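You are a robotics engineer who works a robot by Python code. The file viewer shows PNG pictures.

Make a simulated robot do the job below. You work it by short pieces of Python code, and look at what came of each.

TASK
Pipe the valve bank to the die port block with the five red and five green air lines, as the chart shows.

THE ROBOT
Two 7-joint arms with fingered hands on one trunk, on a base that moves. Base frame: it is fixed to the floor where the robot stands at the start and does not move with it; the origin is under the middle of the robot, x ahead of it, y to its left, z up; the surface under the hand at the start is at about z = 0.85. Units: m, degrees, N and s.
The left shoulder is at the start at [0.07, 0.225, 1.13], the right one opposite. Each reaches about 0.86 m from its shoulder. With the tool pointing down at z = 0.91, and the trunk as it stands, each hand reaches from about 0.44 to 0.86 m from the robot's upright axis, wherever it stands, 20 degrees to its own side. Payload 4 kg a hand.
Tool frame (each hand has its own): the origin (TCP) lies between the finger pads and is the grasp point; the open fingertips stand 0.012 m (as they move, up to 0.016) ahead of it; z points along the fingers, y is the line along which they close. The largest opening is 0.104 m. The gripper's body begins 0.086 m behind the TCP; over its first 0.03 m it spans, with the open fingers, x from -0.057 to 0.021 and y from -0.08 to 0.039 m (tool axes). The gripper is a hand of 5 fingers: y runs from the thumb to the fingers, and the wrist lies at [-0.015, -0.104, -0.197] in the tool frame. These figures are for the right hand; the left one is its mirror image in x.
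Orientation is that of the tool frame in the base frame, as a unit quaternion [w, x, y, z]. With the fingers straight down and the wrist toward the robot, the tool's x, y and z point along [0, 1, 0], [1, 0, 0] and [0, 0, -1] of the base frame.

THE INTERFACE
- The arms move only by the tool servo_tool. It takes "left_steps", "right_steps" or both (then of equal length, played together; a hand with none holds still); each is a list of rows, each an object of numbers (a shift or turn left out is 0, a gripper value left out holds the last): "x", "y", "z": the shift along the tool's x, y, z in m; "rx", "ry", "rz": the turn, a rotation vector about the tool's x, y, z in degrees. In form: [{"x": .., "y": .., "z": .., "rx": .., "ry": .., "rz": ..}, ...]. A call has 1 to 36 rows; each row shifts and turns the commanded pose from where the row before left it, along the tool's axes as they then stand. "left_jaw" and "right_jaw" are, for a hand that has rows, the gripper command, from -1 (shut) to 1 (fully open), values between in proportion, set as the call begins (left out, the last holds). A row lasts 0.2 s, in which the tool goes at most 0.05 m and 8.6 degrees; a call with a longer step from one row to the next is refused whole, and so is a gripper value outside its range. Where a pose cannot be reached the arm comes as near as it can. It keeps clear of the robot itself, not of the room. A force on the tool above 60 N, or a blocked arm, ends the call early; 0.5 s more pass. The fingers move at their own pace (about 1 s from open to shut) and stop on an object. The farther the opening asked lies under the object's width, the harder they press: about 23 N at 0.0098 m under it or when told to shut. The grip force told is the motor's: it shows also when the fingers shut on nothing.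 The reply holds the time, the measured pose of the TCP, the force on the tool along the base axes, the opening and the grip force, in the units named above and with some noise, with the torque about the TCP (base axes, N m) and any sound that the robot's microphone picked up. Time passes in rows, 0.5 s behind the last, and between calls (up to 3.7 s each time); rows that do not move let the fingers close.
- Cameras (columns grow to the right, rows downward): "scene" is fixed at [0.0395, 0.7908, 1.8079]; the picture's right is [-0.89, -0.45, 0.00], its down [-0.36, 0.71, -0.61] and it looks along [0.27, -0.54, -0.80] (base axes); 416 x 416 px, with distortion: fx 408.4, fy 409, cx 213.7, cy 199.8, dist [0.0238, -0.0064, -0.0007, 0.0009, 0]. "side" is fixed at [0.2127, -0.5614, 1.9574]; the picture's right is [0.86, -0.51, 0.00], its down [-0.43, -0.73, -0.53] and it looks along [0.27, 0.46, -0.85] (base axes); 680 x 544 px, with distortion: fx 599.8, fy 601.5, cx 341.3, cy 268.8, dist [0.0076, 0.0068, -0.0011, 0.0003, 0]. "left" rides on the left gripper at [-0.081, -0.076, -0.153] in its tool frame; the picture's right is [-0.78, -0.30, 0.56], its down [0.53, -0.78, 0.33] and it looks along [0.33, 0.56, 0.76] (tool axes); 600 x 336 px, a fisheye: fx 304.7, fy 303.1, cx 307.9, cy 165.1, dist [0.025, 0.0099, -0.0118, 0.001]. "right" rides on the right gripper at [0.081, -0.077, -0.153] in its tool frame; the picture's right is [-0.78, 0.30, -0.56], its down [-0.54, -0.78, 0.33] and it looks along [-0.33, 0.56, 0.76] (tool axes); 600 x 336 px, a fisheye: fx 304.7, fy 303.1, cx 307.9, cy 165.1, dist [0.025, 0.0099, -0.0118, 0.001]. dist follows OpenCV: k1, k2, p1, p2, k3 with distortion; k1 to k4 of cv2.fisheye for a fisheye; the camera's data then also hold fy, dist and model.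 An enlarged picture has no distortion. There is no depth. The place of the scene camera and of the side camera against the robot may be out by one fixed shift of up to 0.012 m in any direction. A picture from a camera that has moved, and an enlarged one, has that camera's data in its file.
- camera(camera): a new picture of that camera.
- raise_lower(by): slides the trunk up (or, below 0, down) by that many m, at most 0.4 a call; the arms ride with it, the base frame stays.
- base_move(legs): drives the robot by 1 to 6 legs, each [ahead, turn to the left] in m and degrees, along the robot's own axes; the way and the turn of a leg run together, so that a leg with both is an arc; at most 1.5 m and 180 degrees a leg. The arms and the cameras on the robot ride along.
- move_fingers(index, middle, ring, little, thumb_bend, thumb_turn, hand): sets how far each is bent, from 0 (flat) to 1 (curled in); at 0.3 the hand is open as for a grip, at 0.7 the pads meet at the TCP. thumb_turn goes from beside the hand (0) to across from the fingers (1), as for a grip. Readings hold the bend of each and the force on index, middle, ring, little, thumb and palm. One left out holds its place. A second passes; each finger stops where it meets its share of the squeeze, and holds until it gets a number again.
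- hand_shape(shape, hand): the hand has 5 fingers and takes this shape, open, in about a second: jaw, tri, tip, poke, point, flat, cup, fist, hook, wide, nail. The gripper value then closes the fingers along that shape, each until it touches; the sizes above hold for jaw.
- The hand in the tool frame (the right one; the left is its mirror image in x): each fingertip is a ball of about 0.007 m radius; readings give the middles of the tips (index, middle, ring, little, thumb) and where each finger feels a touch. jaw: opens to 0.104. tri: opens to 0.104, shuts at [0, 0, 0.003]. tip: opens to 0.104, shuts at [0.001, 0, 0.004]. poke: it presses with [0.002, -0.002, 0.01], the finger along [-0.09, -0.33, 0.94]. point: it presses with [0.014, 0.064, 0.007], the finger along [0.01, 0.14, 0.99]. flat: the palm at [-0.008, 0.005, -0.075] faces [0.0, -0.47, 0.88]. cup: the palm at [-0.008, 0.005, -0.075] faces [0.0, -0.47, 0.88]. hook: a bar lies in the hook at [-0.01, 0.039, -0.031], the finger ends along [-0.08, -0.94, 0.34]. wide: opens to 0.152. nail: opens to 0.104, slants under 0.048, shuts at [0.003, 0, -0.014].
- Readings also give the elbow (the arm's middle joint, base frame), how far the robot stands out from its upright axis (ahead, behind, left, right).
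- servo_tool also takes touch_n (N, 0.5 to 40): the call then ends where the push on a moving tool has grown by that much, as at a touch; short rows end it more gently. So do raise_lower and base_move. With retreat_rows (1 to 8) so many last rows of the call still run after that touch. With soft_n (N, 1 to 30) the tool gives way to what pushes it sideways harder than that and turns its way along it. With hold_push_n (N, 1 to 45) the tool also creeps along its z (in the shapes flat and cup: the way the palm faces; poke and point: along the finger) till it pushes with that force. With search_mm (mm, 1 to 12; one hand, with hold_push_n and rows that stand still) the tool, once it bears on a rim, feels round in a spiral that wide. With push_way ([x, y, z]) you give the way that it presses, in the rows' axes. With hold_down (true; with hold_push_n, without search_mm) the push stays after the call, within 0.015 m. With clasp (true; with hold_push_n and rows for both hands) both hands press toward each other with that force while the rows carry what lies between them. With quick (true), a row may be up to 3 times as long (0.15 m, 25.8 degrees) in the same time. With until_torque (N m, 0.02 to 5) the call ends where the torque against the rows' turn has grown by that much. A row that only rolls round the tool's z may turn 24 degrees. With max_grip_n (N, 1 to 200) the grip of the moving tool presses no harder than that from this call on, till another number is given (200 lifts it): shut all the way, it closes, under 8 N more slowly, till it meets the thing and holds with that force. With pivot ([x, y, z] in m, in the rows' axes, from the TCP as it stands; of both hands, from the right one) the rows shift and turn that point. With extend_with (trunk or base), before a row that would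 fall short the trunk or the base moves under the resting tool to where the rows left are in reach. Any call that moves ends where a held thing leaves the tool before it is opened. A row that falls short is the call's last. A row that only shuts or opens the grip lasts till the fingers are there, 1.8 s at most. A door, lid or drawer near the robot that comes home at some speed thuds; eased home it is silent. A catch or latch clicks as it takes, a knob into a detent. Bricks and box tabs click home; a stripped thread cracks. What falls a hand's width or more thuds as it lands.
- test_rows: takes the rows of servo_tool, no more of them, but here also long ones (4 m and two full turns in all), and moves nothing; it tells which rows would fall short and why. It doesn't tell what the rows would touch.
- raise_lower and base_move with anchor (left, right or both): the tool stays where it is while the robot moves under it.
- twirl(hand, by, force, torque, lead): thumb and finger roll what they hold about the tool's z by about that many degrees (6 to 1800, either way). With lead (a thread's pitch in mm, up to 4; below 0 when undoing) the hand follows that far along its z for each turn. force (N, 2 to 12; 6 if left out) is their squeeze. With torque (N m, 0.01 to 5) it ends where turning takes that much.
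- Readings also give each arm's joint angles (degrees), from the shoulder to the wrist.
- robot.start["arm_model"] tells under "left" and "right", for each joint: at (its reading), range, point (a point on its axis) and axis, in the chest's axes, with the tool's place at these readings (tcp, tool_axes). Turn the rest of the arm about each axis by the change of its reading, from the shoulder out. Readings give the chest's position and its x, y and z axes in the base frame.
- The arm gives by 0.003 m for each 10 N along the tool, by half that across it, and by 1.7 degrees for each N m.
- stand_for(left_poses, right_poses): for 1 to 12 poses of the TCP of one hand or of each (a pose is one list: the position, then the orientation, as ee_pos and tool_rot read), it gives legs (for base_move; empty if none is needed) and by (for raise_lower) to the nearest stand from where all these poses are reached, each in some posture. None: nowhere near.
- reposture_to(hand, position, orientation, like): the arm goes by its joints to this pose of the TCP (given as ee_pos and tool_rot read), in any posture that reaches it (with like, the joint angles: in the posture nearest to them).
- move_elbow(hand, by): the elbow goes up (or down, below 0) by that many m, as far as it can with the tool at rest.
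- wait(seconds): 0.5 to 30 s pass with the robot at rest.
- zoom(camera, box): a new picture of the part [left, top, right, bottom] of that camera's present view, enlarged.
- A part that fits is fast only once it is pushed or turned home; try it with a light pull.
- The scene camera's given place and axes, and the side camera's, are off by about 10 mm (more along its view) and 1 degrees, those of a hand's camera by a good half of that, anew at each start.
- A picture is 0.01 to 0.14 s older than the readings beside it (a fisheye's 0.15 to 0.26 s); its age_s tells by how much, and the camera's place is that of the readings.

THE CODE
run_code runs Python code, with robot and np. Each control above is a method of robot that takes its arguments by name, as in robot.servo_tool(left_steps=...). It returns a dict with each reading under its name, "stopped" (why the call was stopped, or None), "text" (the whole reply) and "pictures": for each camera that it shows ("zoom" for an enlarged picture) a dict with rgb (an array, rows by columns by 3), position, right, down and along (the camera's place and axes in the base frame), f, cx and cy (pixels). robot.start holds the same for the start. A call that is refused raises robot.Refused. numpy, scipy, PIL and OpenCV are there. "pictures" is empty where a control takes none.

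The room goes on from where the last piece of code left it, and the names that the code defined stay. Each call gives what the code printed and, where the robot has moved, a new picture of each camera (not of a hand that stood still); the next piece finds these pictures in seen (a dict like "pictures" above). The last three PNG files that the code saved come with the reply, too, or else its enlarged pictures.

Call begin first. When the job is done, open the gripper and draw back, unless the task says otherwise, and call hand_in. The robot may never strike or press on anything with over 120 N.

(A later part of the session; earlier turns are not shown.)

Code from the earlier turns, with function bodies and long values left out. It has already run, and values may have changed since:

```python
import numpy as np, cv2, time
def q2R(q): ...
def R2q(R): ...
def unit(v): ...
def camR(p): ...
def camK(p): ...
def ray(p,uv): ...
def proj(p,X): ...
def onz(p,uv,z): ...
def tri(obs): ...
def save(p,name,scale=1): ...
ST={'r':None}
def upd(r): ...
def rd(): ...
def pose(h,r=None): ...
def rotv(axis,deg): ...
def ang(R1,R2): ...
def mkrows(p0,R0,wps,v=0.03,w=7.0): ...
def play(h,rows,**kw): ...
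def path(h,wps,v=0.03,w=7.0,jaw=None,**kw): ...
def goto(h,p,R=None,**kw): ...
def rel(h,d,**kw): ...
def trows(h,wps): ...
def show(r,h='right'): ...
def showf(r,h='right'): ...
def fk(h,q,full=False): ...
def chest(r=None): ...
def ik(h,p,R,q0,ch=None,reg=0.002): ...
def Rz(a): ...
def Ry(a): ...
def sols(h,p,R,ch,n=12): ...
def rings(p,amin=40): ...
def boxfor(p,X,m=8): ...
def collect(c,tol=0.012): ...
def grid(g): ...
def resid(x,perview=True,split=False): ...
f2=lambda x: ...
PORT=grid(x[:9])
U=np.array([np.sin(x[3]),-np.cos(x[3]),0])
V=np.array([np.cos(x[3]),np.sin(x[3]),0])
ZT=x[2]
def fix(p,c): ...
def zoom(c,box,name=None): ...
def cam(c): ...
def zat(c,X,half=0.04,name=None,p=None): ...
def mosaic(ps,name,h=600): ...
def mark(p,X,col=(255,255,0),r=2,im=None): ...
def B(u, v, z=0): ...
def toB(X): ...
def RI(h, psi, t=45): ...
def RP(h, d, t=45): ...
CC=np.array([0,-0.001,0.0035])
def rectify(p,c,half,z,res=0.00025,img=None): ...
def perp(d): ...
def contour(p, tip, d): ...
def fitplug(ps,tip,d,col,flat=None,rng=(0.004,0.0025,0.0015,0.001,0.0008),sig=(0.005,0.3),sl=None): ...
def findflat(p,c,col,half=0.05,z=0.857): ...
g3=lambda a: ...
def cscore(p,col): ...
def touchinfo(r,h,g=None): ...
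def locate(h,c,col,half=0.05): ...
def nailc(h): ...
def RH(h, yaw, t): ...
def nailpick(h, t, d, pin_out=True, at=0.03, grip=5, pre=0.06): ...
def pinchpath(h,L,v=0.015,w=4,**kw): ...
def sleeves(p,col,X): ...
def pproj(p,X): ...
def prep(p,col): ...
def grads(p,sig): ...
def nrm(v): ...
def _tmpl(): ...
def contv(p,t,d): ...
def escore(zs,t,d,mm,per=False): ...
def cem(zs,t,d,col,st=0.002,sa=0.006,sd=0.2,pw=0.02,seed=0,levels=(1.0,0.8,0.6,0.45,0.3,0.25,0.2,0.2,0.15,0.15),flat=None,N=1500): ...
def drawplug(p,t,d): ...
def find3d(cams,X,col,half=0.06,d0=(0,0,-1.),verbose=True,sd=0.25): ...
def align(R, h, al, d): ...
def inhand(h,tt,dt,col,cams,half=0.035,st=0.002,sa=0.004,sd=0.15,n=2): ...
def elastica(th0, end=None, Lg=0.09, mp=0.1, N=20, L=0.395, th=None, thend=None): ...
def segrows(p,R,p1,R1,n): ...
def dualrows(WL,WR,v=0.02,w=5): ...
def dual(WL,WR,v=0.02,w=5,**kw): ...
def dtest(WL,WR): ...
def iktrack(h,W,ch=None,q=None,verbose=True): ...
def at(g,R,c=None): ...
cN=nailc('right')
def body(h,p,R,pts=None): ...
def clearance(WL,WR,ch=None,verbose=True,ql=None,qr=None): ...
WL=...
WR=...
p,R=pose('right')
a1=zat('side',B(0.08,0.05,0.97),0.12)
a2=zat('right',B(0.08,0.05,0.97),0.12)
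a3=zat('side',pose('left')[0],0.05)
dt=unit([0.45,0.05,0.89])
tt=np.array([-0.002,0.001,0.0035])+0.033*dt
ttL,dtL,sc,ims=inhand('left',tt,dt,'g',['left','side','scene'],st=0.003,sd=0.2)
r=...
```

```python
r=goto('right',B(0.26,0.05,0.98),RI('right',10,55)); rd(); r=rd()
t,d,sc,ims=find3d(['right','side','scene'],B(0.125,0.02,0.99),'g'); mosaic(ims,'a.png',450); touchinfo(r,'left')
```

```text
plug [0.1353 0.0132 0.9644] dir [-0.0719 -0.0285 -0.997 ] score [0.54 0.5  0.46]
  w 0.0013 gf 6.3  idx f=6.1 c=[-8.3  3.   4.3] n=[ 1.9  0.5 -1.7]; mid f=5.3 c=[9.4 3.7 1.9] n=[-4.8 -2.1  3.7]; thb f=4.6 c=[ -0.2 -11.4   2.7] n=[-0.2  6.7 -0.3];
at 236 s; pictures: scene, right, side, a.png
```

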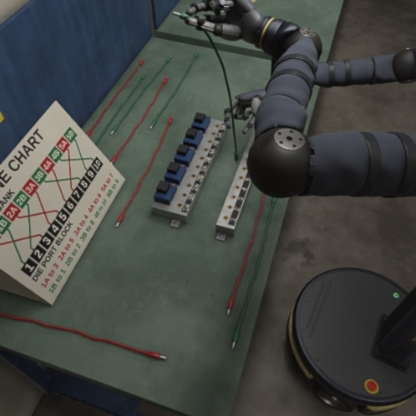

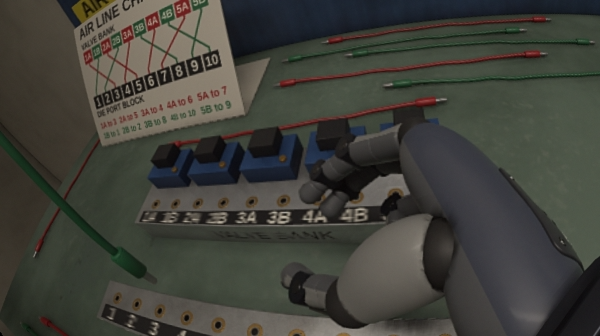

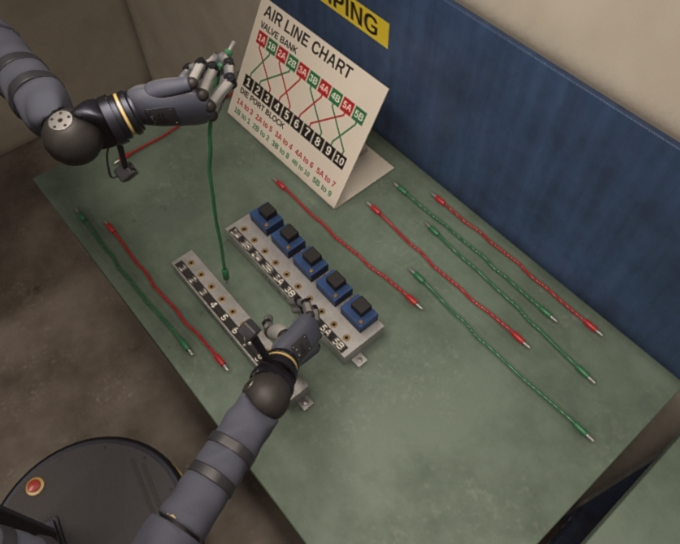

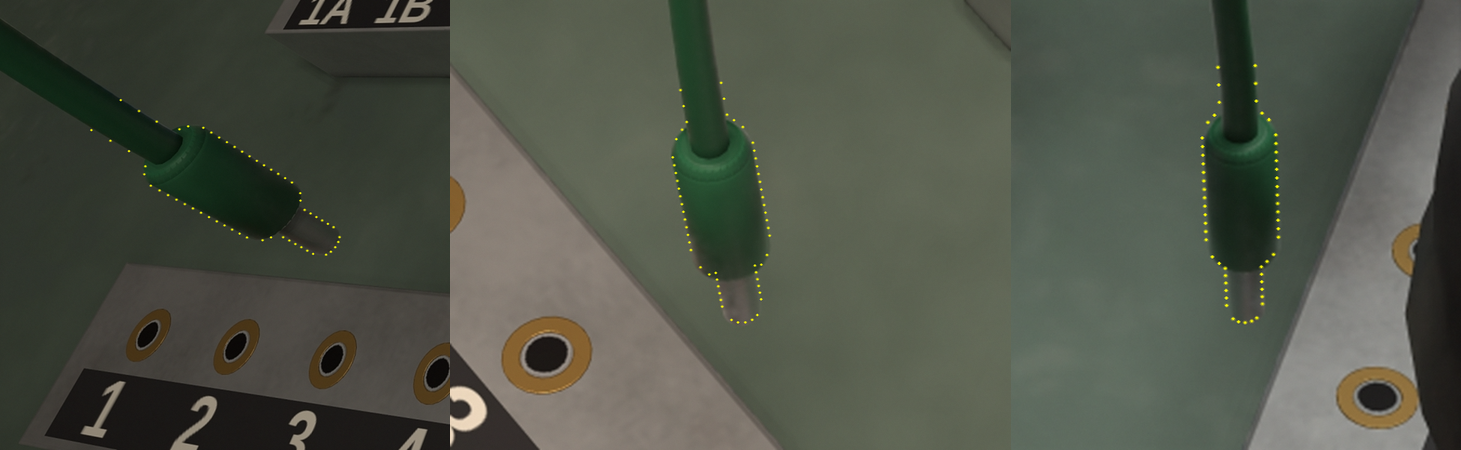

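```python
def chuck(h,t,d,psi=15,al=25,jaw=-0.97,grip=9,atd=0.033,back=0.05):
    R,dt=align(RI(h,psi,al),h,al,d); g=t-atd*d; pt=g-R@CC
    fw=unit(R[:,2]-(R[:,2]@d)*d)
    r=path(h,[(pt-back*fw,R)],v=0.025,jaw=-0.35); r=path(h,[(pt,R)],v=0.012); r=rd()
    e=pt-pose(h)[0]
    if np.linalg.norm(e)>0.0012: r=goto(h,pt,R); r=rd()
    print('chuck err',np.round((pt-pose(h)[0])*1000,1))
    r=upd(robot.servo_tool(**{h+'_steps':[{}]*10,h+'_jaw':jaw},max_grip_n=grip)); r=rd(); touchinfo(r,h)
    return CC+atd*dt,dt
ttR,dtR=chuck('right',t,d)
r=rd(); touchinfo(r,'right'); touchinfo(r,'left')
ttR,dtR,sc,ims=inhand('right',ttR,dtR,'g',['right','side','scene']); mosaic(ims,'a.png',450)
```

```text
chuck err [-0.3 -0.5  2. ]
  w 0.0032 gf 6.4  idx f=5.4 c=[9.  8.2 5.3] n=[-3.4 -4.1 -2.7]; mid f=1.6 c=[-9.   4.9  3.2] n=[ 5.7 -3.4  4.5]; thb f=6.0 c=[  0.6 -12.    3.4] n=[1.  6.1 0.3];
  w 0.003 gf 6.5  idx f=5.3 c=[9.6 7.9 3.9] n=[-2.3 -3.9 -1. ]; mid f=1.1 c=[-9.   4.9  3.2] n=[ 5.  -3.1  5.2]; thb f=5.9 c=[  0.6 -12.    3.4] n=[0.6 6.2 0.5];
  w 0.0013 gf 6.4  idx f=6.2 c=[-8.3  3.   4.3] n=[ 1.1  1.3 -2.4]; mid f=5.4 c=[9.4 3.7 1.9] n=[-4.6 -1.4  2.6]; thb f=4.5 c=[ -0.2 -11.4   2.7] n=[ 0.9  6.5 -0.7];
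inhand tip [-8.5 -2.2 32.6] dir [-0.3626  0.0032  0.9319] alpha -21.3 beta 0.2 [0.45 0.11 0.44]
at 245 s; pictures: scene, right, side, a.png
```

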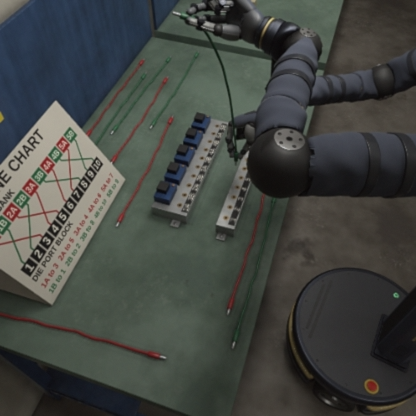

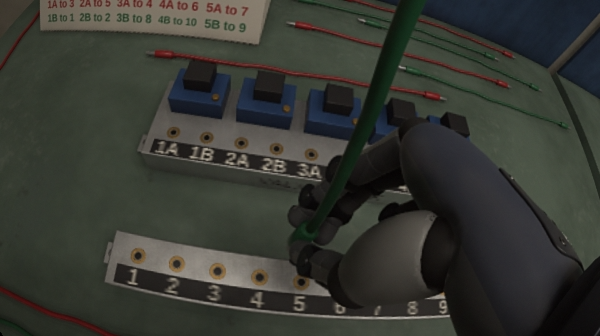

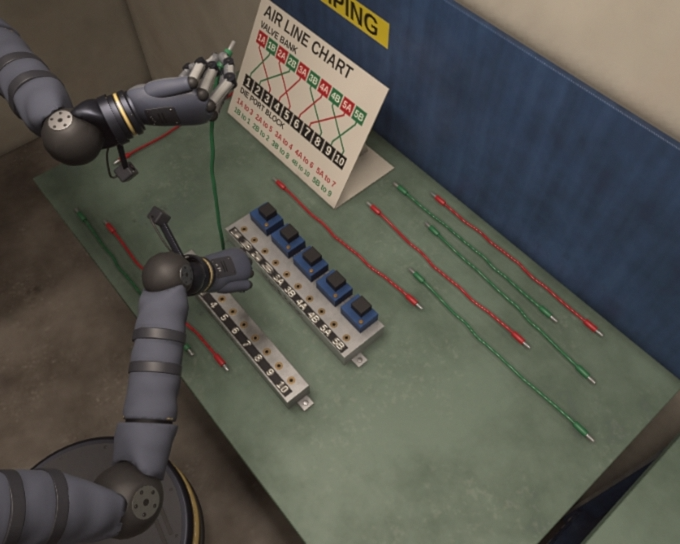

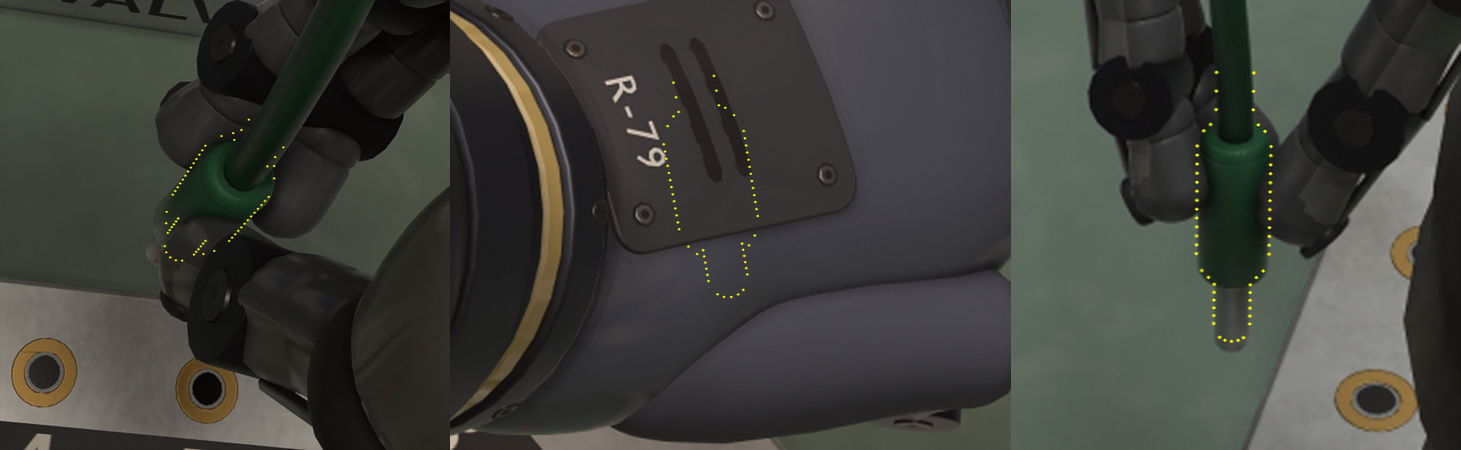

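```python
def bright(p,g=1.8):
    im=p['rgb'] if isinstance(p,dict) else p
    return (np.clip(im/255.*g,0,1)**0.9*255).astype(np.uint8)
def plugpose(h,tt,dt,tip,psi,al=25):
    R0_=RI(h,psi,al); a=R0_@dt; d=np.array([0,0,-1.]); ax=np.cross(a,d); s=np.linalg.norm(ax)
    R=rotv(ax,np.degrees(np.arctan2(s,a@d)))@R0_
    return np.array(tip)-R@tt,R
dtR=unit([-0.34,0.0,0.94]); ttR=np.array([-0.008,-0.002,0.034])
pr=plugpose('right',ttR,dtR,PORT[13]+[0,0,0.03],20)
pl,Rl=pose('left'); dp=pr[0]-pose('right')[0]
r=dual([(pl+dp*[1,1,0]-[0,0,0.02],Rl),(pl+dp-[0,0,0.02],Rl)],[(pr[0]-dp*[0,0,1],pr[1]),pr],v=0.012); rd(); r=rd(); touchinfo(r,'right'); touchinfo(r,'left')
p,R=pose('right'); t=p+R@ttR
za=zat('right',t-0.02*(R@dtR),0.025); zb=zat('scene',t-[0,0,0.005],0.045)
save(bright(za),'a.png'); save(bright(zb,1.4),'b.png',1.5)
```

```text
w 0.0016 gf 6.5  idx f=5.9 c=[9.1 7.6 5. ] n=[-2.9 -3.5 -1.4]; mid f=0.5 c=[-9.   5.7  2.7] n=[ 4.9 -3.6  3.4]; thb f=5.9 c=[  0.6 -12.    3.4] n=[1.2 4.7 0.7];
  w 0.0013 gf 6.2  idx f=5.4 c=[-8.3  3.   4.3] n=[ 2.9  0.7 -2.6]; mid f=5.0 c=[9.3 4.5 3.4] n=[-3.5 -3.   0.7]; thb f=4.5 c=[ -0.2 -11.4   2.7] n=[ 0.   5.7 -0.2];
at 249 s; pictures: scene, right, left, side, a.png, b.png
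```

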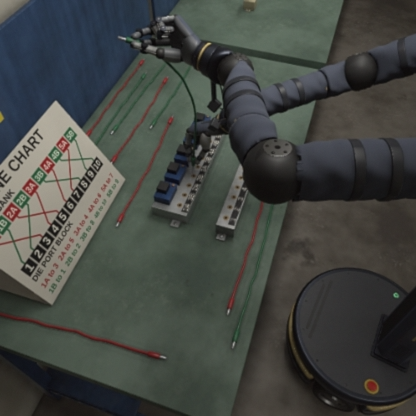

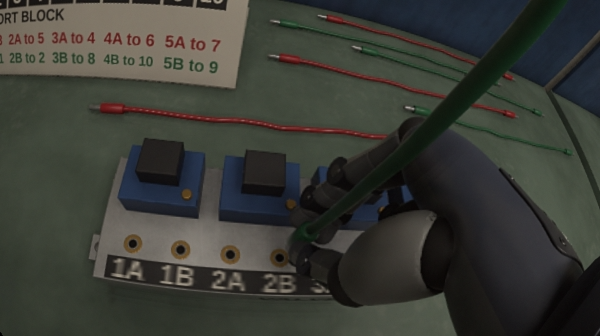

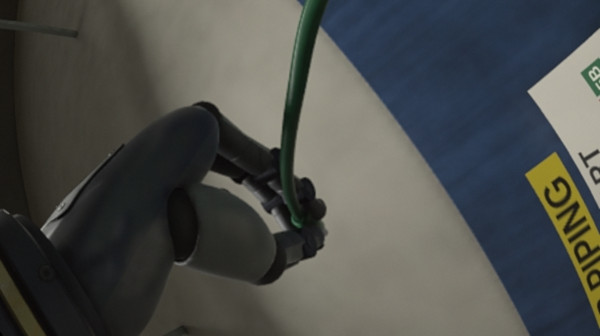

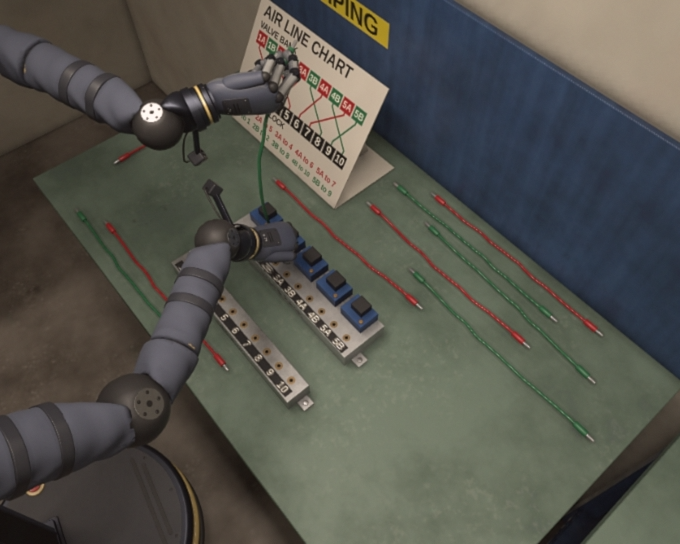

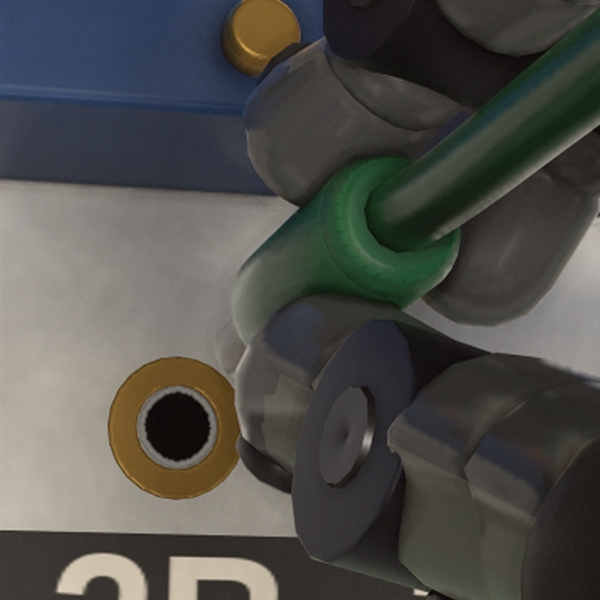

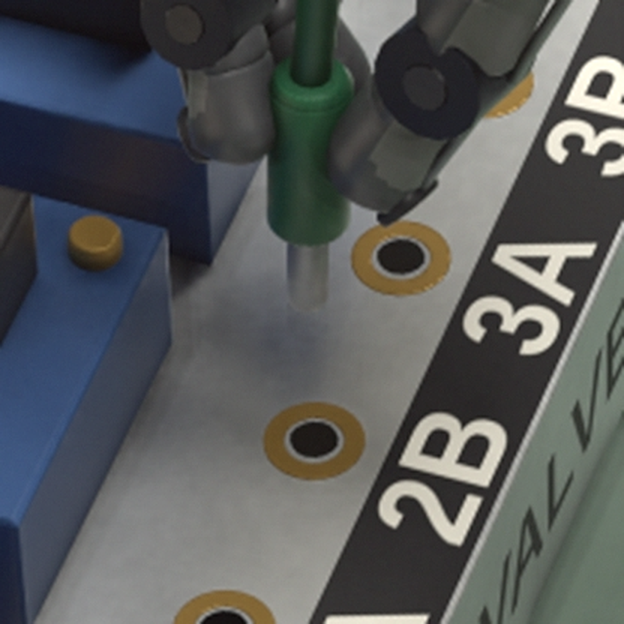

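```python
lib11=r'''
def brass(rgb):
    im=cv2.GaussianBlur(rgb,(0,0),0.8).astype(np.float32); R,G,Bc=im[...,0],im[...,1],im[...,2]
    return (np.clip(((R-Bc)/(R+8)-0.22)/0.3,0,1)*((G/(R+1)>0.5)&(G/(R+1)<0.93))).astype(np.float32)
def register(p,near,maxd=0.085,verbose=False):
    bm=brass(p['rgb']); H,W=bm.shape; res=0.0002; n=101; a=(np.arange(n)-50)*res; rr=np.hypot(*np.meshgrid(a,a))
    T=(((rr>0.0048)&(rr<0.008))*1.0-((rr>0.008)&(rr<0.0098))*1.0-((rr>0.0025)&(rr<0.0046))*1.0).astype(np.float32); T=cv2.GaussianBlur(T,(0,0),1); full=T[T>0].sum()
    D=[];Wt=[]
    for i,P in enumerate(PORT):
        if np.linalg.norm((P-near)[:2])>maxd: continue
        u,v=proj(p,P)
        if not(0<u<W and 0<v<H): continue
        C,X=rectify(p,P,0.0161,ZT,res,bm); m=cv2.matchTemplate(C,T,cv2.TM_CCORR)/full
        if m.max()<0.3: continue
        w=np.maximum(m-m.max()*0.93,0); yy,xx=np.mgrid[:m.shape[0],:m.shape[1]]; y=(w*yy).sum()/w.sum()+50; x=(w*xx).sum()/w.sum()+50
        Q=X[0,0]+x*res*U-y*res*V; D.append(P-Q); Wt.append(m.max()**3/(1+(np.linalg.norm((P-near)[:2])/0.04)**2))
    q={k:v for k,v in p.items() if not k.startswith('_')}
    if D:
        s=np.average(D,0,Wt); w=unit(near-p['position']); q['position']=p['position']+s-(s@w)*w; q['reg']=s
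        if verbose: print('  reg',p['cam'],len(D),np.round(s*1000,2))
    else:
        q['reg']=None
        if verbose: print('  reg',p['cam'],'none')
    return q
def _tm2():
    T=[] # axial position, core radius, fillet, normal angle (0 = toward tip), part, kind(0 arc,1 side)
    for sg in(-1,1):
        for a in np.linspace(0.002,0.014,7): T.append((a,0.002,0.001,sg*90,0,1))
        for a in np.linspace(0.018,0.042,13): T.append((a,0.0045,0.0015,sg*90,1,1))
        for a in np.linspace(0.048,0.052,2): T.append((a,0.002,0.001,sg*90,2,1))
    for ph in range(-75,76,25): T.append((0.001,0.002,0.001,ph,0,0))
    for ph in range(-78,79,13): T.append((0.0175,0.0045,0.0015,ph,1,0)); T.append((0.0422,0.0042,0.0018,ph+180,1,0))
    return np.array(T)
TM=_tm2(); _c=np.cos(np.radians(TM[:,3]))[None,:,None]; _s=np.sin(np.radians(TM[:,3]))[None,:,None]
def contv(p,t,d,full=False):
    w=nrm(t-0.025*d-p['position']); a=nrm(d-(d*w).sum(-1,keepdims=True)*w); s=np.cross(w,a)
    n=_c*a[:,None]+_s*s[:,None]; e=nrm(n-(n*d[:,None]).sum(-1,keepdims=True)*d[:,None]+1e-9)
    P=t[:,None]-TM[None,:,0:1]*d[:,None]+TM[None,:,1:2]*e+TM[None,:,2:3]*n
    uv=pproj(p,P)
    if full: return P[0],n[0],w[0],a[0],s[0]
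    J=np.stack([pproj(p,t[:1]+0.001*a[:1])-pproj(p,t[:1]),pproj(p,t[:1]+0.001*s[:1])-pproj(p,t[:1])],-1)[0]; Ji=np.linalg.inv(J)
    loc=np.stack([n@a[0],n@s[0]],-1)
    return uv,nrm(loc@Ji)
def fingerballs(h):
    p,R=pose(h); F=np.array(ST['r'][h+'_fingertips']); out=[]
    for i,(j1,j2,r0) in {0:([0,0.010,-0.012],[0,0.018,-0.037],0.0075),1:([0,0.010,-0.012],[0,0.018,-0.037],0.0075),4:([0,-0.0115,-0.019],[0,-0.03,-0.045],0.0085)}.items():
        for s in(0,0.5,1): out.append((p+R@(F[i]+s*np.array(j1)),r0+0.002*s))
        for s in(0.33,0.66,1): out.append((p+R@(F[i]+np.array(j1)+s*(np.array(j2)-j1)),r0+0.002))
    return out
def setw(p,t,d,balls=()):
    P,n,w,a,s=contv(p,t[None],d[None],True); cs=abs(w@d); sn=np.sqrt(1-cs*cs)
    W=np.where(TM[:,5]==1,max(sn,0.3),0.35+0.65*cs); ry=nrm(P-p['position'])
    # hidden by the plug's own parts
    for k in range(len(P)):
        for a0,a1,r_,part in((0.0,0.016,0.0028,0),(0.017,0.043,0.0057,1),(0.044,0.07,0.003,2)):
            if part==TM[k,4]: continue
            C=t-np.linspace(a0,a1,14)[:,None]*d; s_=((C-P[k])@d)/(ry[k]@d+1e-9); Q=P[k]+s_[:,None]*ry[k]
            if ((np.linalg.norm(Q-C,axis=1)<r_)&(s_<0.001)).any(): W[k]=0
    for c,r_ in balls:
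        v=c-P; al=(v*ry).sum(1); dist=np.linalg.norm(v-al[:,None]*ry,axis=1)
        W[((dist<r_+0.0003)&(al<0.002))|(np.linalg.norm(v,axis=1)<r_+0.0015)]=0
    W[TM[:,4]==2]*=0.4; W[TM[:,4]==0]*=1.3; p['_W']=W
def escore(zs,t,d,mm,per=False):
    t=np.atleast_2d(t); d=np.atleast_2d(d); S=[]
    for p in zs:
        sc=p['f']/((t[0]-p['position'])@p['_R'][:,2]); gx,gy=grads(p,max(1.0,mm*0.001*sc)); W=p['_W']; k=W>0
        if k.sum()==0: S.append(np.zeros(len(t))); continue
        uv,n=contv(p,t,d); u=np.ascontiguousarray(uv[:,k,0],np.float32); v=np.ascontiguousarray(uv[:,k,1],np.float32); n=n[:,k].astype(np.float32)
        GX=cv2.remap(gx,u,v,cv2.INTER_LINEAR); GY=cv2.remap(gy,u,v,cv2.INTER_LINEAR)
        g=GX*n[...,:1]+GY*n[...,1:]; gt=-GX*n[...,1:]+GY*n[...,:1]
        l=np.maximum(np.linalg.norm(g[...,:3],axis=-1)-0.7*np.linalg.norm(gt[...,:3],axis=-1),0); c=np.maximum(-g[...,3],0)*(TM[k,4]>0)
        s=0.8*l/(l+np.where(TM[k,4]>0,0.25,0.12))+0.5*c/(c+0.3)
        S.append((s*W[k]).sum(1)/(W.sum() if per else 50))
    return np.array(S) if per else np.sum(S,0)
def cem(zs,t,d,col,st=0.002,sa=0.006,sd=0.2,pw=0.02,seed=0,levels=(1.0,0.8,0.6,0.45,0.3,0.25,0.2,0.15,0.15),flat=None,N=900,balls=()):
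    d0=unit(d); t=np.array(t)
    for p in zs:
        if '_R' not in p or '_L' not in p: prep(p,col)
        setw(p,t,d0,balls)
    g=np.random.default_rng(seed); a,b=perp(d0); c0=t-0.03*d0
    s0=np.array([st,st,sa,sd,sd]); mu=np.zeros(5); C=np.diag(s0**2)
    def un(x):
        D=nrm(d0+x[:,3:4]*a+x[:,4:5]*b); c=c0+x[:,:1]*a+x[:,1:2]*b+x[:,2:3]*d0
        if flat is not None:
            D[:,2]=0; D=nrm(D); c[:,2]=flat
        return c+0.03*D,D
    for i,mm in enumerate(levels):
        x=g.multivariate_normal(mu,C,N*(4 if i==0 else 1)); x[0]=mu; T,D=un(x)
        s=escore(zs,T,D,mm)-pw*((x/s0)**2).sum(1)*0.5
        e=x[np.argsort(-s)[:40]]; mu=e.mean(0); C=np.cov(e.T)*1.6+np.diag((s0*0.01)**2)
        if i in(2,4):
            T,D=un(mu[None])
            for p in zs: setw(p,T[0],D[0],balls)
    T,D=un(mu[None]); return T[0],D[0],np.round(escore(zs,T,D,0.2,True)[:,0],2)
def drawplug(p,t,d,g=1.0,extra=None):
    p.setdefault('_R',camR(p)); im=bright(p,g) if g!=1 else p['rgb'].copy(); W=p.get('_W',np.ones(len(TM)))
    for (u,v),w in zip(contv(p,t[None],d[None])[0][0],W):
        if abs(u)<1e4 and abs(v)<1e4: cv2.circle(im,(int(u*16),int(v*16)),16 if w>0 else 6,(255,255,0) if w>0 else (0,200,255),-1,cv2.LINE_AA,4)
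    if extra is not None: im=mark(p,extra,(255,0,255),2,im)
    return im
GAIN=dict(right=1.7,left=1.3,side=1.2,scene=1.3)
def measure(h,tt,dt,col,cams,port=None,half=0.03,st=0.0015,sa=0.003,sd=0.08,n=2):
    p,R=pose(h); t=p+R@tt; d=R@dt; zs=[]
    for c in cams:
        try: z=zat(c,t-0.016*d,half*(1.25 if c in('side','scene') else 1))
        except robot.Refused: continue
        if port is not None: z=register(z,port,verbose=True)
        zs.append(z)
    bl=fingerballs(h)
    t,d,sc=max([cem(zs,t,d,col,st=st,sa=sa,sd=sd,seed=k,balls=bl) for k in range(n)],key=lambda r:r[2].sum())
    tt,dt=R.T@(t-p),R.T@d
    print('inhand tip',np.round(tt*1000,1),'alpha %.1f beta %.1f'%(np.degrees(np.arctan2(dt[0],dt[2])),np.degrees(np.arcsin(dt[1]))),sc)
    if port is not None: print('  tip-port u,v,z mm',np.round((toB(t)-toB(port))*1000,2),'tilt u,v deg',np.round(np.degrees([d@U,d@V]),1))
    return tt,dt,sc,[drawplug(z,t,d,GAIN[z['cam']],port) for z in zs]
'''
open('lib11.py','w').write(lib11); exec(lib11)
t0=time.time()
ttR,dtR,sc,ims=measure('right',ttR,dtR,'g',['right','scene'],PORT[13],sd=0.12); mosaic(ims,'a.png',600); print(time.time()-t0)
```

```text
reg right 1 [0.48 0.02 0.  ]
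  reg scene 2 [-0.02  0.04  0.  ]
inhand tip [-8.1 -1.6 36.3] alpha -16.3 beta -0.2 [0.55 0.51]
  tip-port u,v,z mm [ 1.    0.55 29.4 ] tilt u,v deg [-3.9  1.2]
12.297676086425781
at 249 s; pictures: a.png
```

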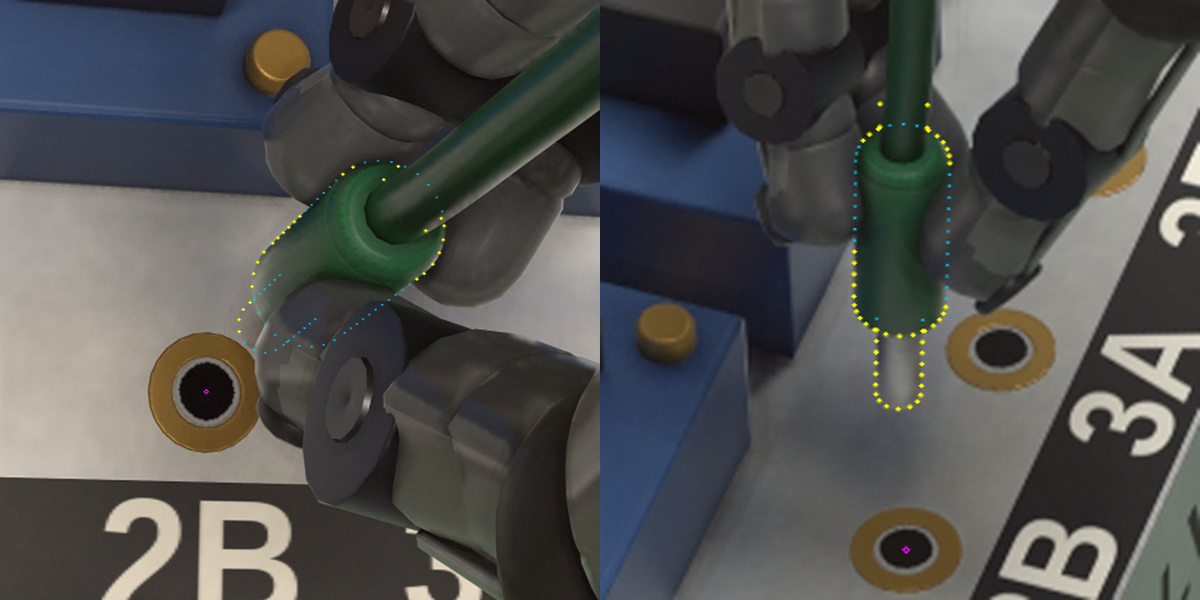

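```python
def follow(h,P,top,ratio=1.0,**kw):
    # move hand h to pose P; the other hand (if it holds the top of the hose) shifts along
    if top is None: return path(h,[P],**kw)
    o='left' if h=='right' else 'right'; po,Ro=pose(o); Q=(po+(P[0]-pose(h)[0])*ratio+top,Ro)
    return dual([P if h=='left' else Q],[P if h=='right' else Q],**kw)
r=follow('right',plugpose('right',ttR,dtR,PORT[13]+[0,0,0.004],20),np.array([0,-0.0,0.012]),v=0.006); rd(); r=rd(); touchinfo(r,'right')
ttR,dtR,sc,ims=measure('right',ttR,dtR,'g',['right','scene'],PORT[13]); mosaic(ims,'a.png',600)
```

```text
w 0.0016 gf 5.8  idx f=6.0 c=[9.1 7.6 5. ] n=[-2.7 -3.6 -1.6]; mid f=0.5 c=[-9.   5.7  2.7] n=[ 4.9 -4.1  3. ]; thb f=6.0 c=[  0.6 -12.    3.4] n=[1.2 5.3 0.3];
  reg right 2 [ 0.17 -1.58  0.  ]
  reg scene 1 [-0.18  0.18  0.  ]
inhand tip [-7.6 -2.5 36. ] alpha -16.4 beta -0.5 [0.54 0.51]
  tip-port u,v,z mm [-0.89  0.21  5.43] tilt u,v deg [ 0.  -0.2]
at 252 s; pictures: scene, right, left, side, a.png
```

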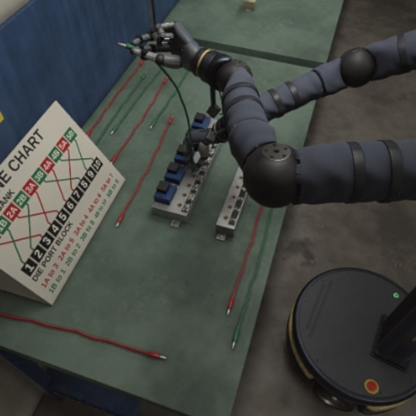

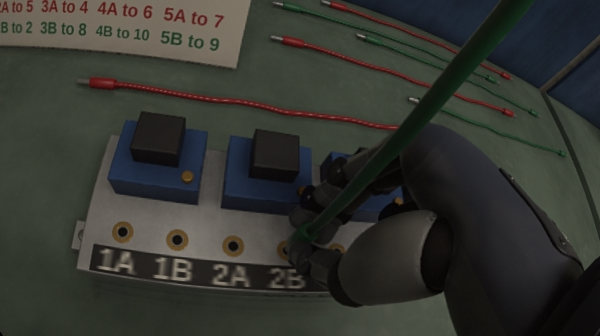

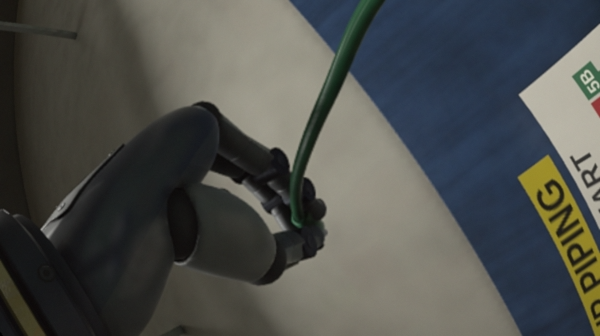

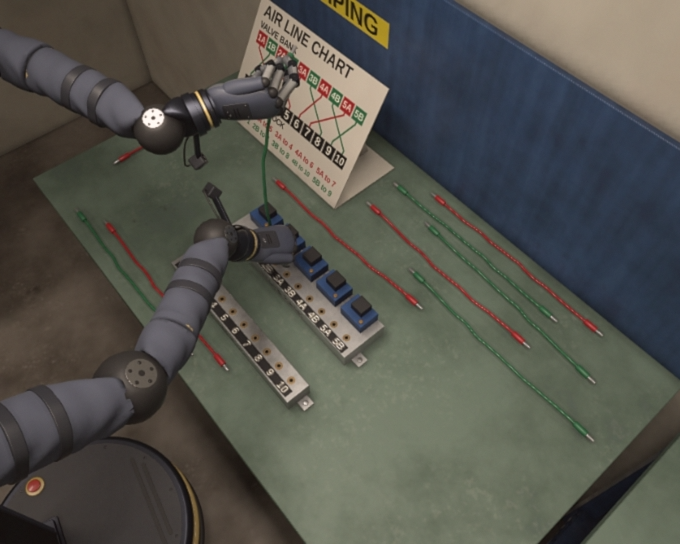

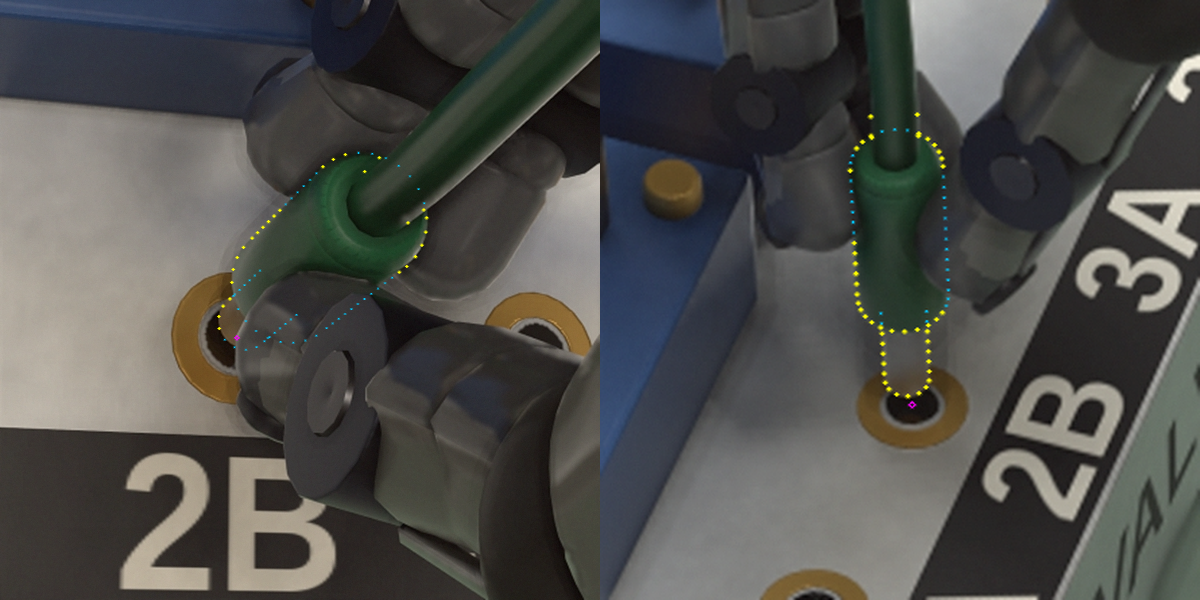

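```python
def sounds(r): return [l for l in r['text'].split('\n') if 'sound' in l.lower() or 'heard' in l.lower() or 'click' in l.lower()]
def tipz(h,tt): p,R=pose(h); return (p+R@tt)[2]-ZT
r=rel('left',[0,0,-0.015])
r=rel('right',0.0009*U-0.0002*V)
for k in range(3):
    r=rel('right',[0,0,-0.008],v=0.001,touch_n=4); print('tip z %.1f'%(tipz('right',ttR)*1000),r['right_ft_force'],sounds(r)); touchinfo(r,'right')
    if r['stopped']: break
r=rd(); print(r['right_mean force'])
p,R=pose('right'); t=p+R@ttR
za=zat('right',PORT[13]+[0,0,0.015],0.03); zb=zat('scene',PORT[13]+[0,0,0.015],0.035)
mosaic([bright(za),bright(zb,1.4)],'a.png',500)
```

```text
tip z -2.1 [0.4, -0.2, 0.1] []
  w 0.0028 gf 6.1  idx f=6.1 c=[9.1 7.6 5. ] n=[-3.3 -3.9 -1.1]; mid f=0.5 c=[-8.3  6.7  4.1] n=[ 4.2 -4.9  2.2]; thb f=6.1 c=[  0.6 -12.    3.4] n=[ 1.6  5.2 -0.3];
STOP: stopped in row 8 (right hand): the force on the tool changed by as much as was asked; the commanded pose now lies on the row's line, as far along as the tool got
tip z -7.7 [-1.0, 1.5, 0.2] []
  w 0.0028 gf 9.0  idx f=7.3 c=[10.4  8.6  4.7] n=[-3.8 -3.4 -1. ]; mid f=0.6 c=[-9.6  1.5  0.5] n=[ 5.1 -1.2  2.2]; thb f=7.9 c=[  0.2 -10.5   3.3] n=[ 2.2  4.6 -0.2];
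[-0.59, -0.33, 0.2]
at 258 s; pictures: scene, right, left, side, a.png
```

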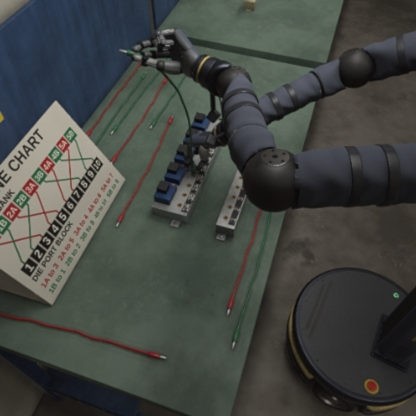

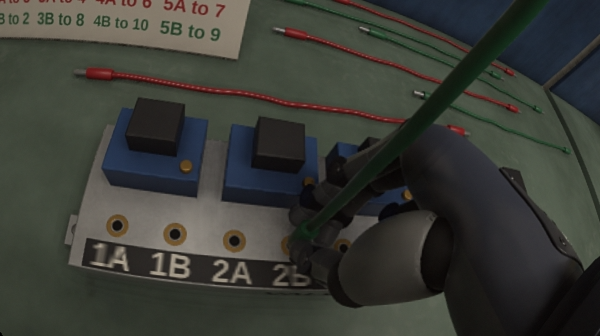

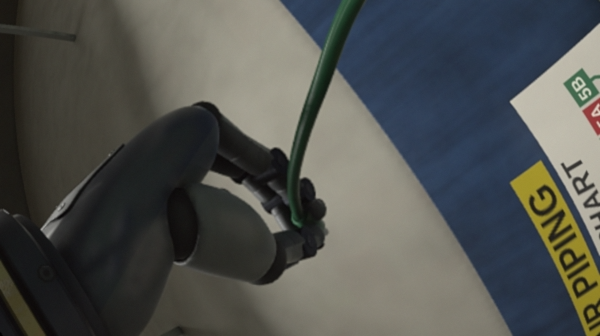

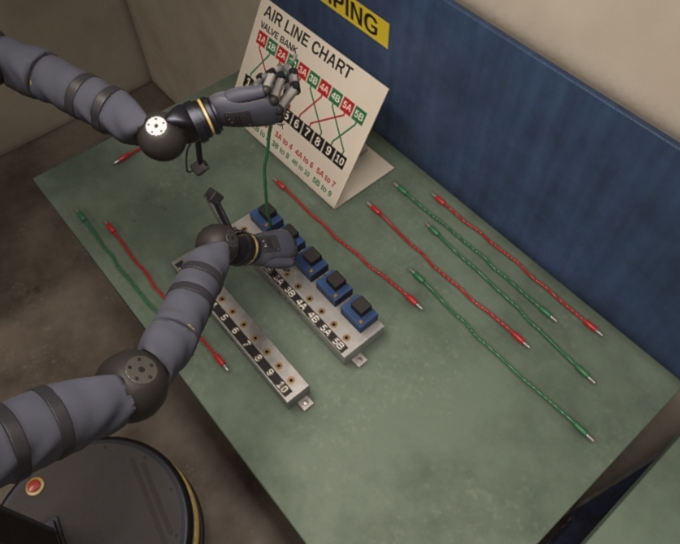

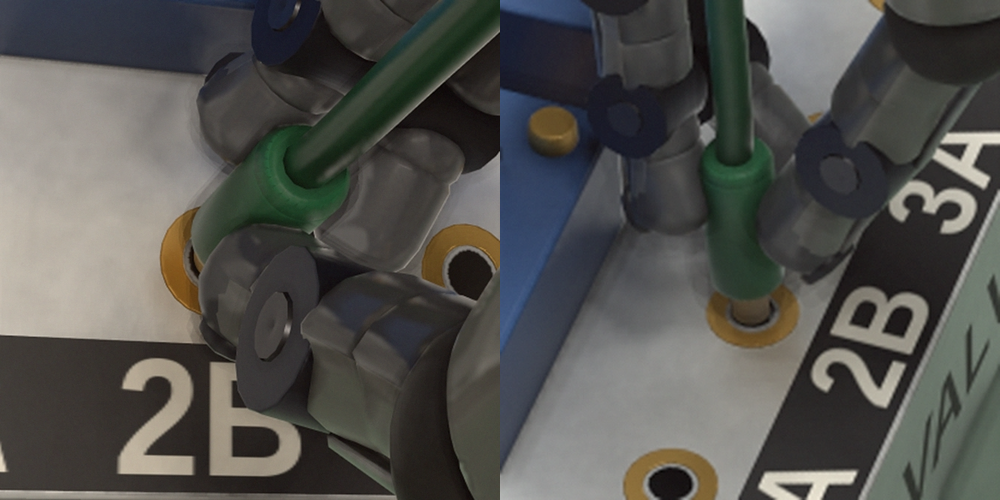

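```python
tt2,dt2,sc,ims=measure('right',ttR,dtR,'g',['right','scene'],PORT[13]); mosaic(ims,'a.png',450)
p,R=pose('right'); t=p+R@tt2; d=R@dt2; g=t-0.033*d; e=PORT[13]-g; e[2]=0; print('grip off axis',e*1000)
r=rel('right',e*0.8)
for k in range(6):
    r=play('right',mkrows(*pose('right'),[(pose('right')[0]+[0,0,-0.002],pose('right')[1])],v=0.001)+[{}]*2); print('tip z %.1f'%(tipz('right',ttR)*1000),r['right_ft_force'],sounds(r)); touchinfo(r,'right')
    if r['stopped'] or r['right_ft_force'][2]>9 or tipz('right',ttR)<-0.0175 or sounds(r): break
za=zat('right',PORT[13]+[0,0,0.015],0.03); zb=zat('scene',PORT[13]+[0,0,0.015],0.035)
mosaic([bright(za),bright(zb,1.4)],'b.png',500)
```

```text
reg right 1 [-0.7 -0.5  0. ]
  reg scene 2 [-0.12  0.13  0.  ]
inhand tip [-7.8 -1.8 35.4] alpha -17.8 beta -0.9 [0.54 0.42]
  tip-port u,v,z mm [ 0.1   0.25 -6.93] tilt u,v deg [ 1.1 -1. ]
grip off axis [-0.7426 -0.6998  0.    ]
tip z -7.8 [0.5, 0.8, 1.5] []
  w 0.0029 gf 6.4  idx f=7.1 c=[9.4 8.6 5.6] n=[-2.6 -3.6 -1.4]; mid f=1.5 c=[-8.9  3.7  0.7] n=[ 5.4 -2.8  5.1]; thb f=6.0 c=[  0.7 -11.9   2.7] n=[ 1.   5.1 -0.1];
tip z -8.5 [-0.3, -0.5, 3.0] []
  w 0.0029 gf 9.4  idx f=7.8 c=[9.4 8.6 5.6] n=[-2.5 -4.  -1.3]; mid f=1.5 c=[-8.9  2.2  2.7] n=[ 4.7 -2.3  3.5]; thb f=7.8 c=[  0.7 -11.9   2.7] n=[2.  6.1 0. ];
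tip z -10.6 [-1.4, 1.0, 4.3] []
  w 0.0025 gf 8.8  idx f=8.0 c=[9.4 8.6 5.6] n=[-2.9 -4.3 -1.5]; mid f=1.9 c=[-8.9  2.2  2.7] n=[ 4.4 -2.5  3.5]; thb f=8.2 c=[  0.7 -11.9   2.7] n=[1.4 5.2 0.6];
tip z -12.3 [-0.7, 0.6, 5.5] []
  w 0.0022 gf 9.6  idx f=8.1 c=[9.6 8.4 4.7] n=[-2.6 -4.8 -0.6]; mid f=1.3 c=[-9.3  2.8  0.7] n=[ 5.8 -2.5  5. ]; thb f=8.1 c=[  0.7 -11.9   2.7] n=[1.7 5.4 0.3];
tip z -12.7 [-1.0, -0.2, 9.4] []
  w 0.0027 gf 8.5  idx f=9.2 c=[9.6 8.6 3.6] n=[-2.3 -4.9  0.5]; mid f=2.0 c=[-9.3  2.8  0.7] n=[ 5.8 -2.6  5.9]; thb f=9.4 c=[  0.7 -11.9   2.7] n=[0.9 6.3 0.2];
at 267 s; pictures: scene, right, side, a.png, b.png
```

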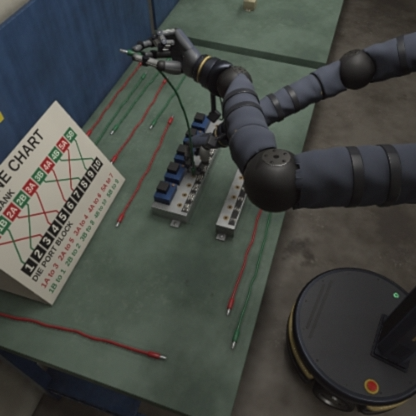

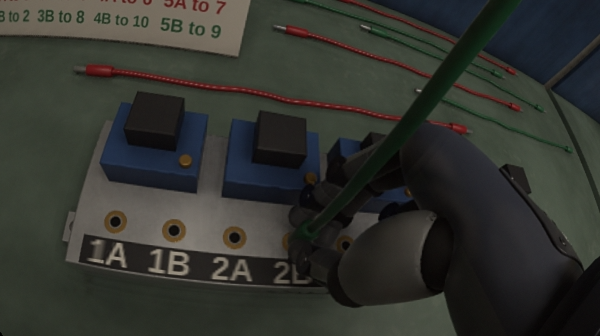

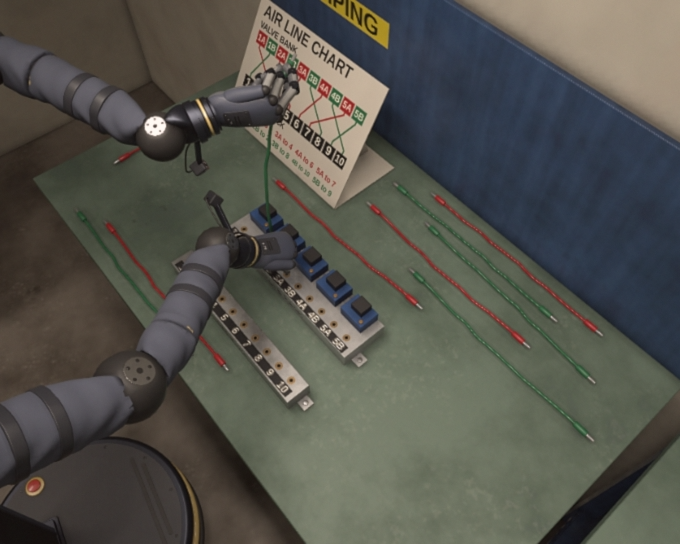

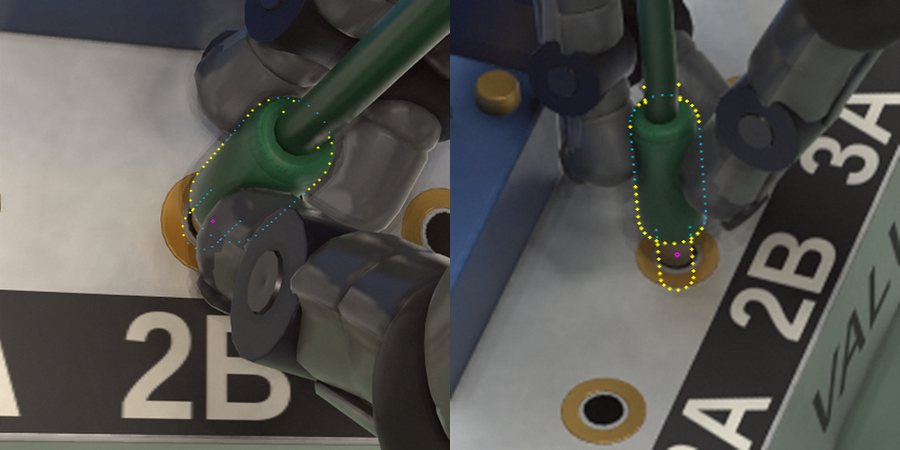

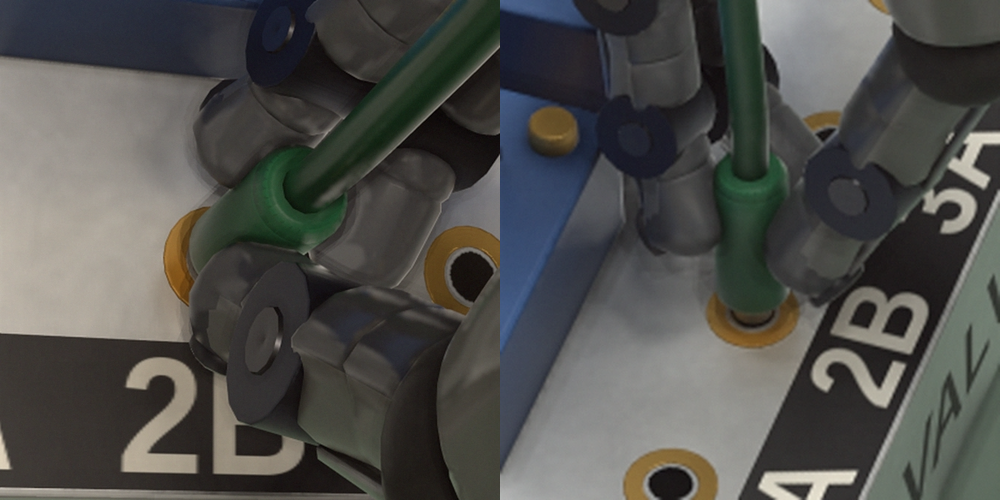

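```python
A=[]
for F in (12,15):
    p,R=pose('right'); r=upd(robot.servo_tool(right_steps=[{}]*6,hold_push_n=F,push_way=(R.T@[0,0,-1.]).tolist())); print(F,'tip z %.1f'%(tipz('right',ttR)*1000),r['right_ft_force'],r['stopped'],sounds(r)); touchinfo(r,'right')
    A.append(bright(zat('scene',PORT[13]+[0,0,0.012],0.025),1.4))
    if sounds(r) or tipz('right',ttR)<-0.022: break
print(r['text'][-400:])
mosaic(A,'b.png',500)
```

```text
12 tip z -14.3 [0.1, 1.0, 10.7] None []
  w 0.0039 gf 9.3  idx f=10.0 c=[9.6 8.6 3.6] n=[-2.2 -5.1  0.5]; mid f=3.3 c=[-9.3  2.8  0.7] n=[ 5.3 -2.5  6.8]; thb f=9.2 c=[ -0.1 -11.7   1.8] n=[2.1 5.8 0.9];
15 tip z -20.7 [-0.3, 1.4, 11.8] None []
  w 0.0036 gf 9.4  idx f=9.9 c=[9.5 7.4 3.3] n=[-3.  -3.9 -0.6]; mid f=2.7 c=[-9.3  2.8  0.7] n=[ 3.8 -3.1  6.8]; thb f=9.2 c=[  0.4 -10.6   2.5] n=[0.4 5.4 0.2];
8.2, -8.5, -82.8, 37.6, 25.7, -44.3, 83.9]
right_elbow: [0.1239, -0.1575, 1.1901]
right joints allow a turn about the tool's z of: [10.0, -30.0]
trunk travel left (down, up): [-0.855, 0.085]
robot x, y, heading: [-0.2181, 0.0008, 0.0]
stands out: [0.775, 0.27, 0.463, 0.308]
chest position: [-0.222, 0.0007, 1.3597]
chest axes: [[1.0, -0.0028, 0.0015], [0.0028, 1.0, -0.0001], [-0.0015, 0.0001, 1.0]]
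at 274 s; pictures: scene, right, side, b.png
```

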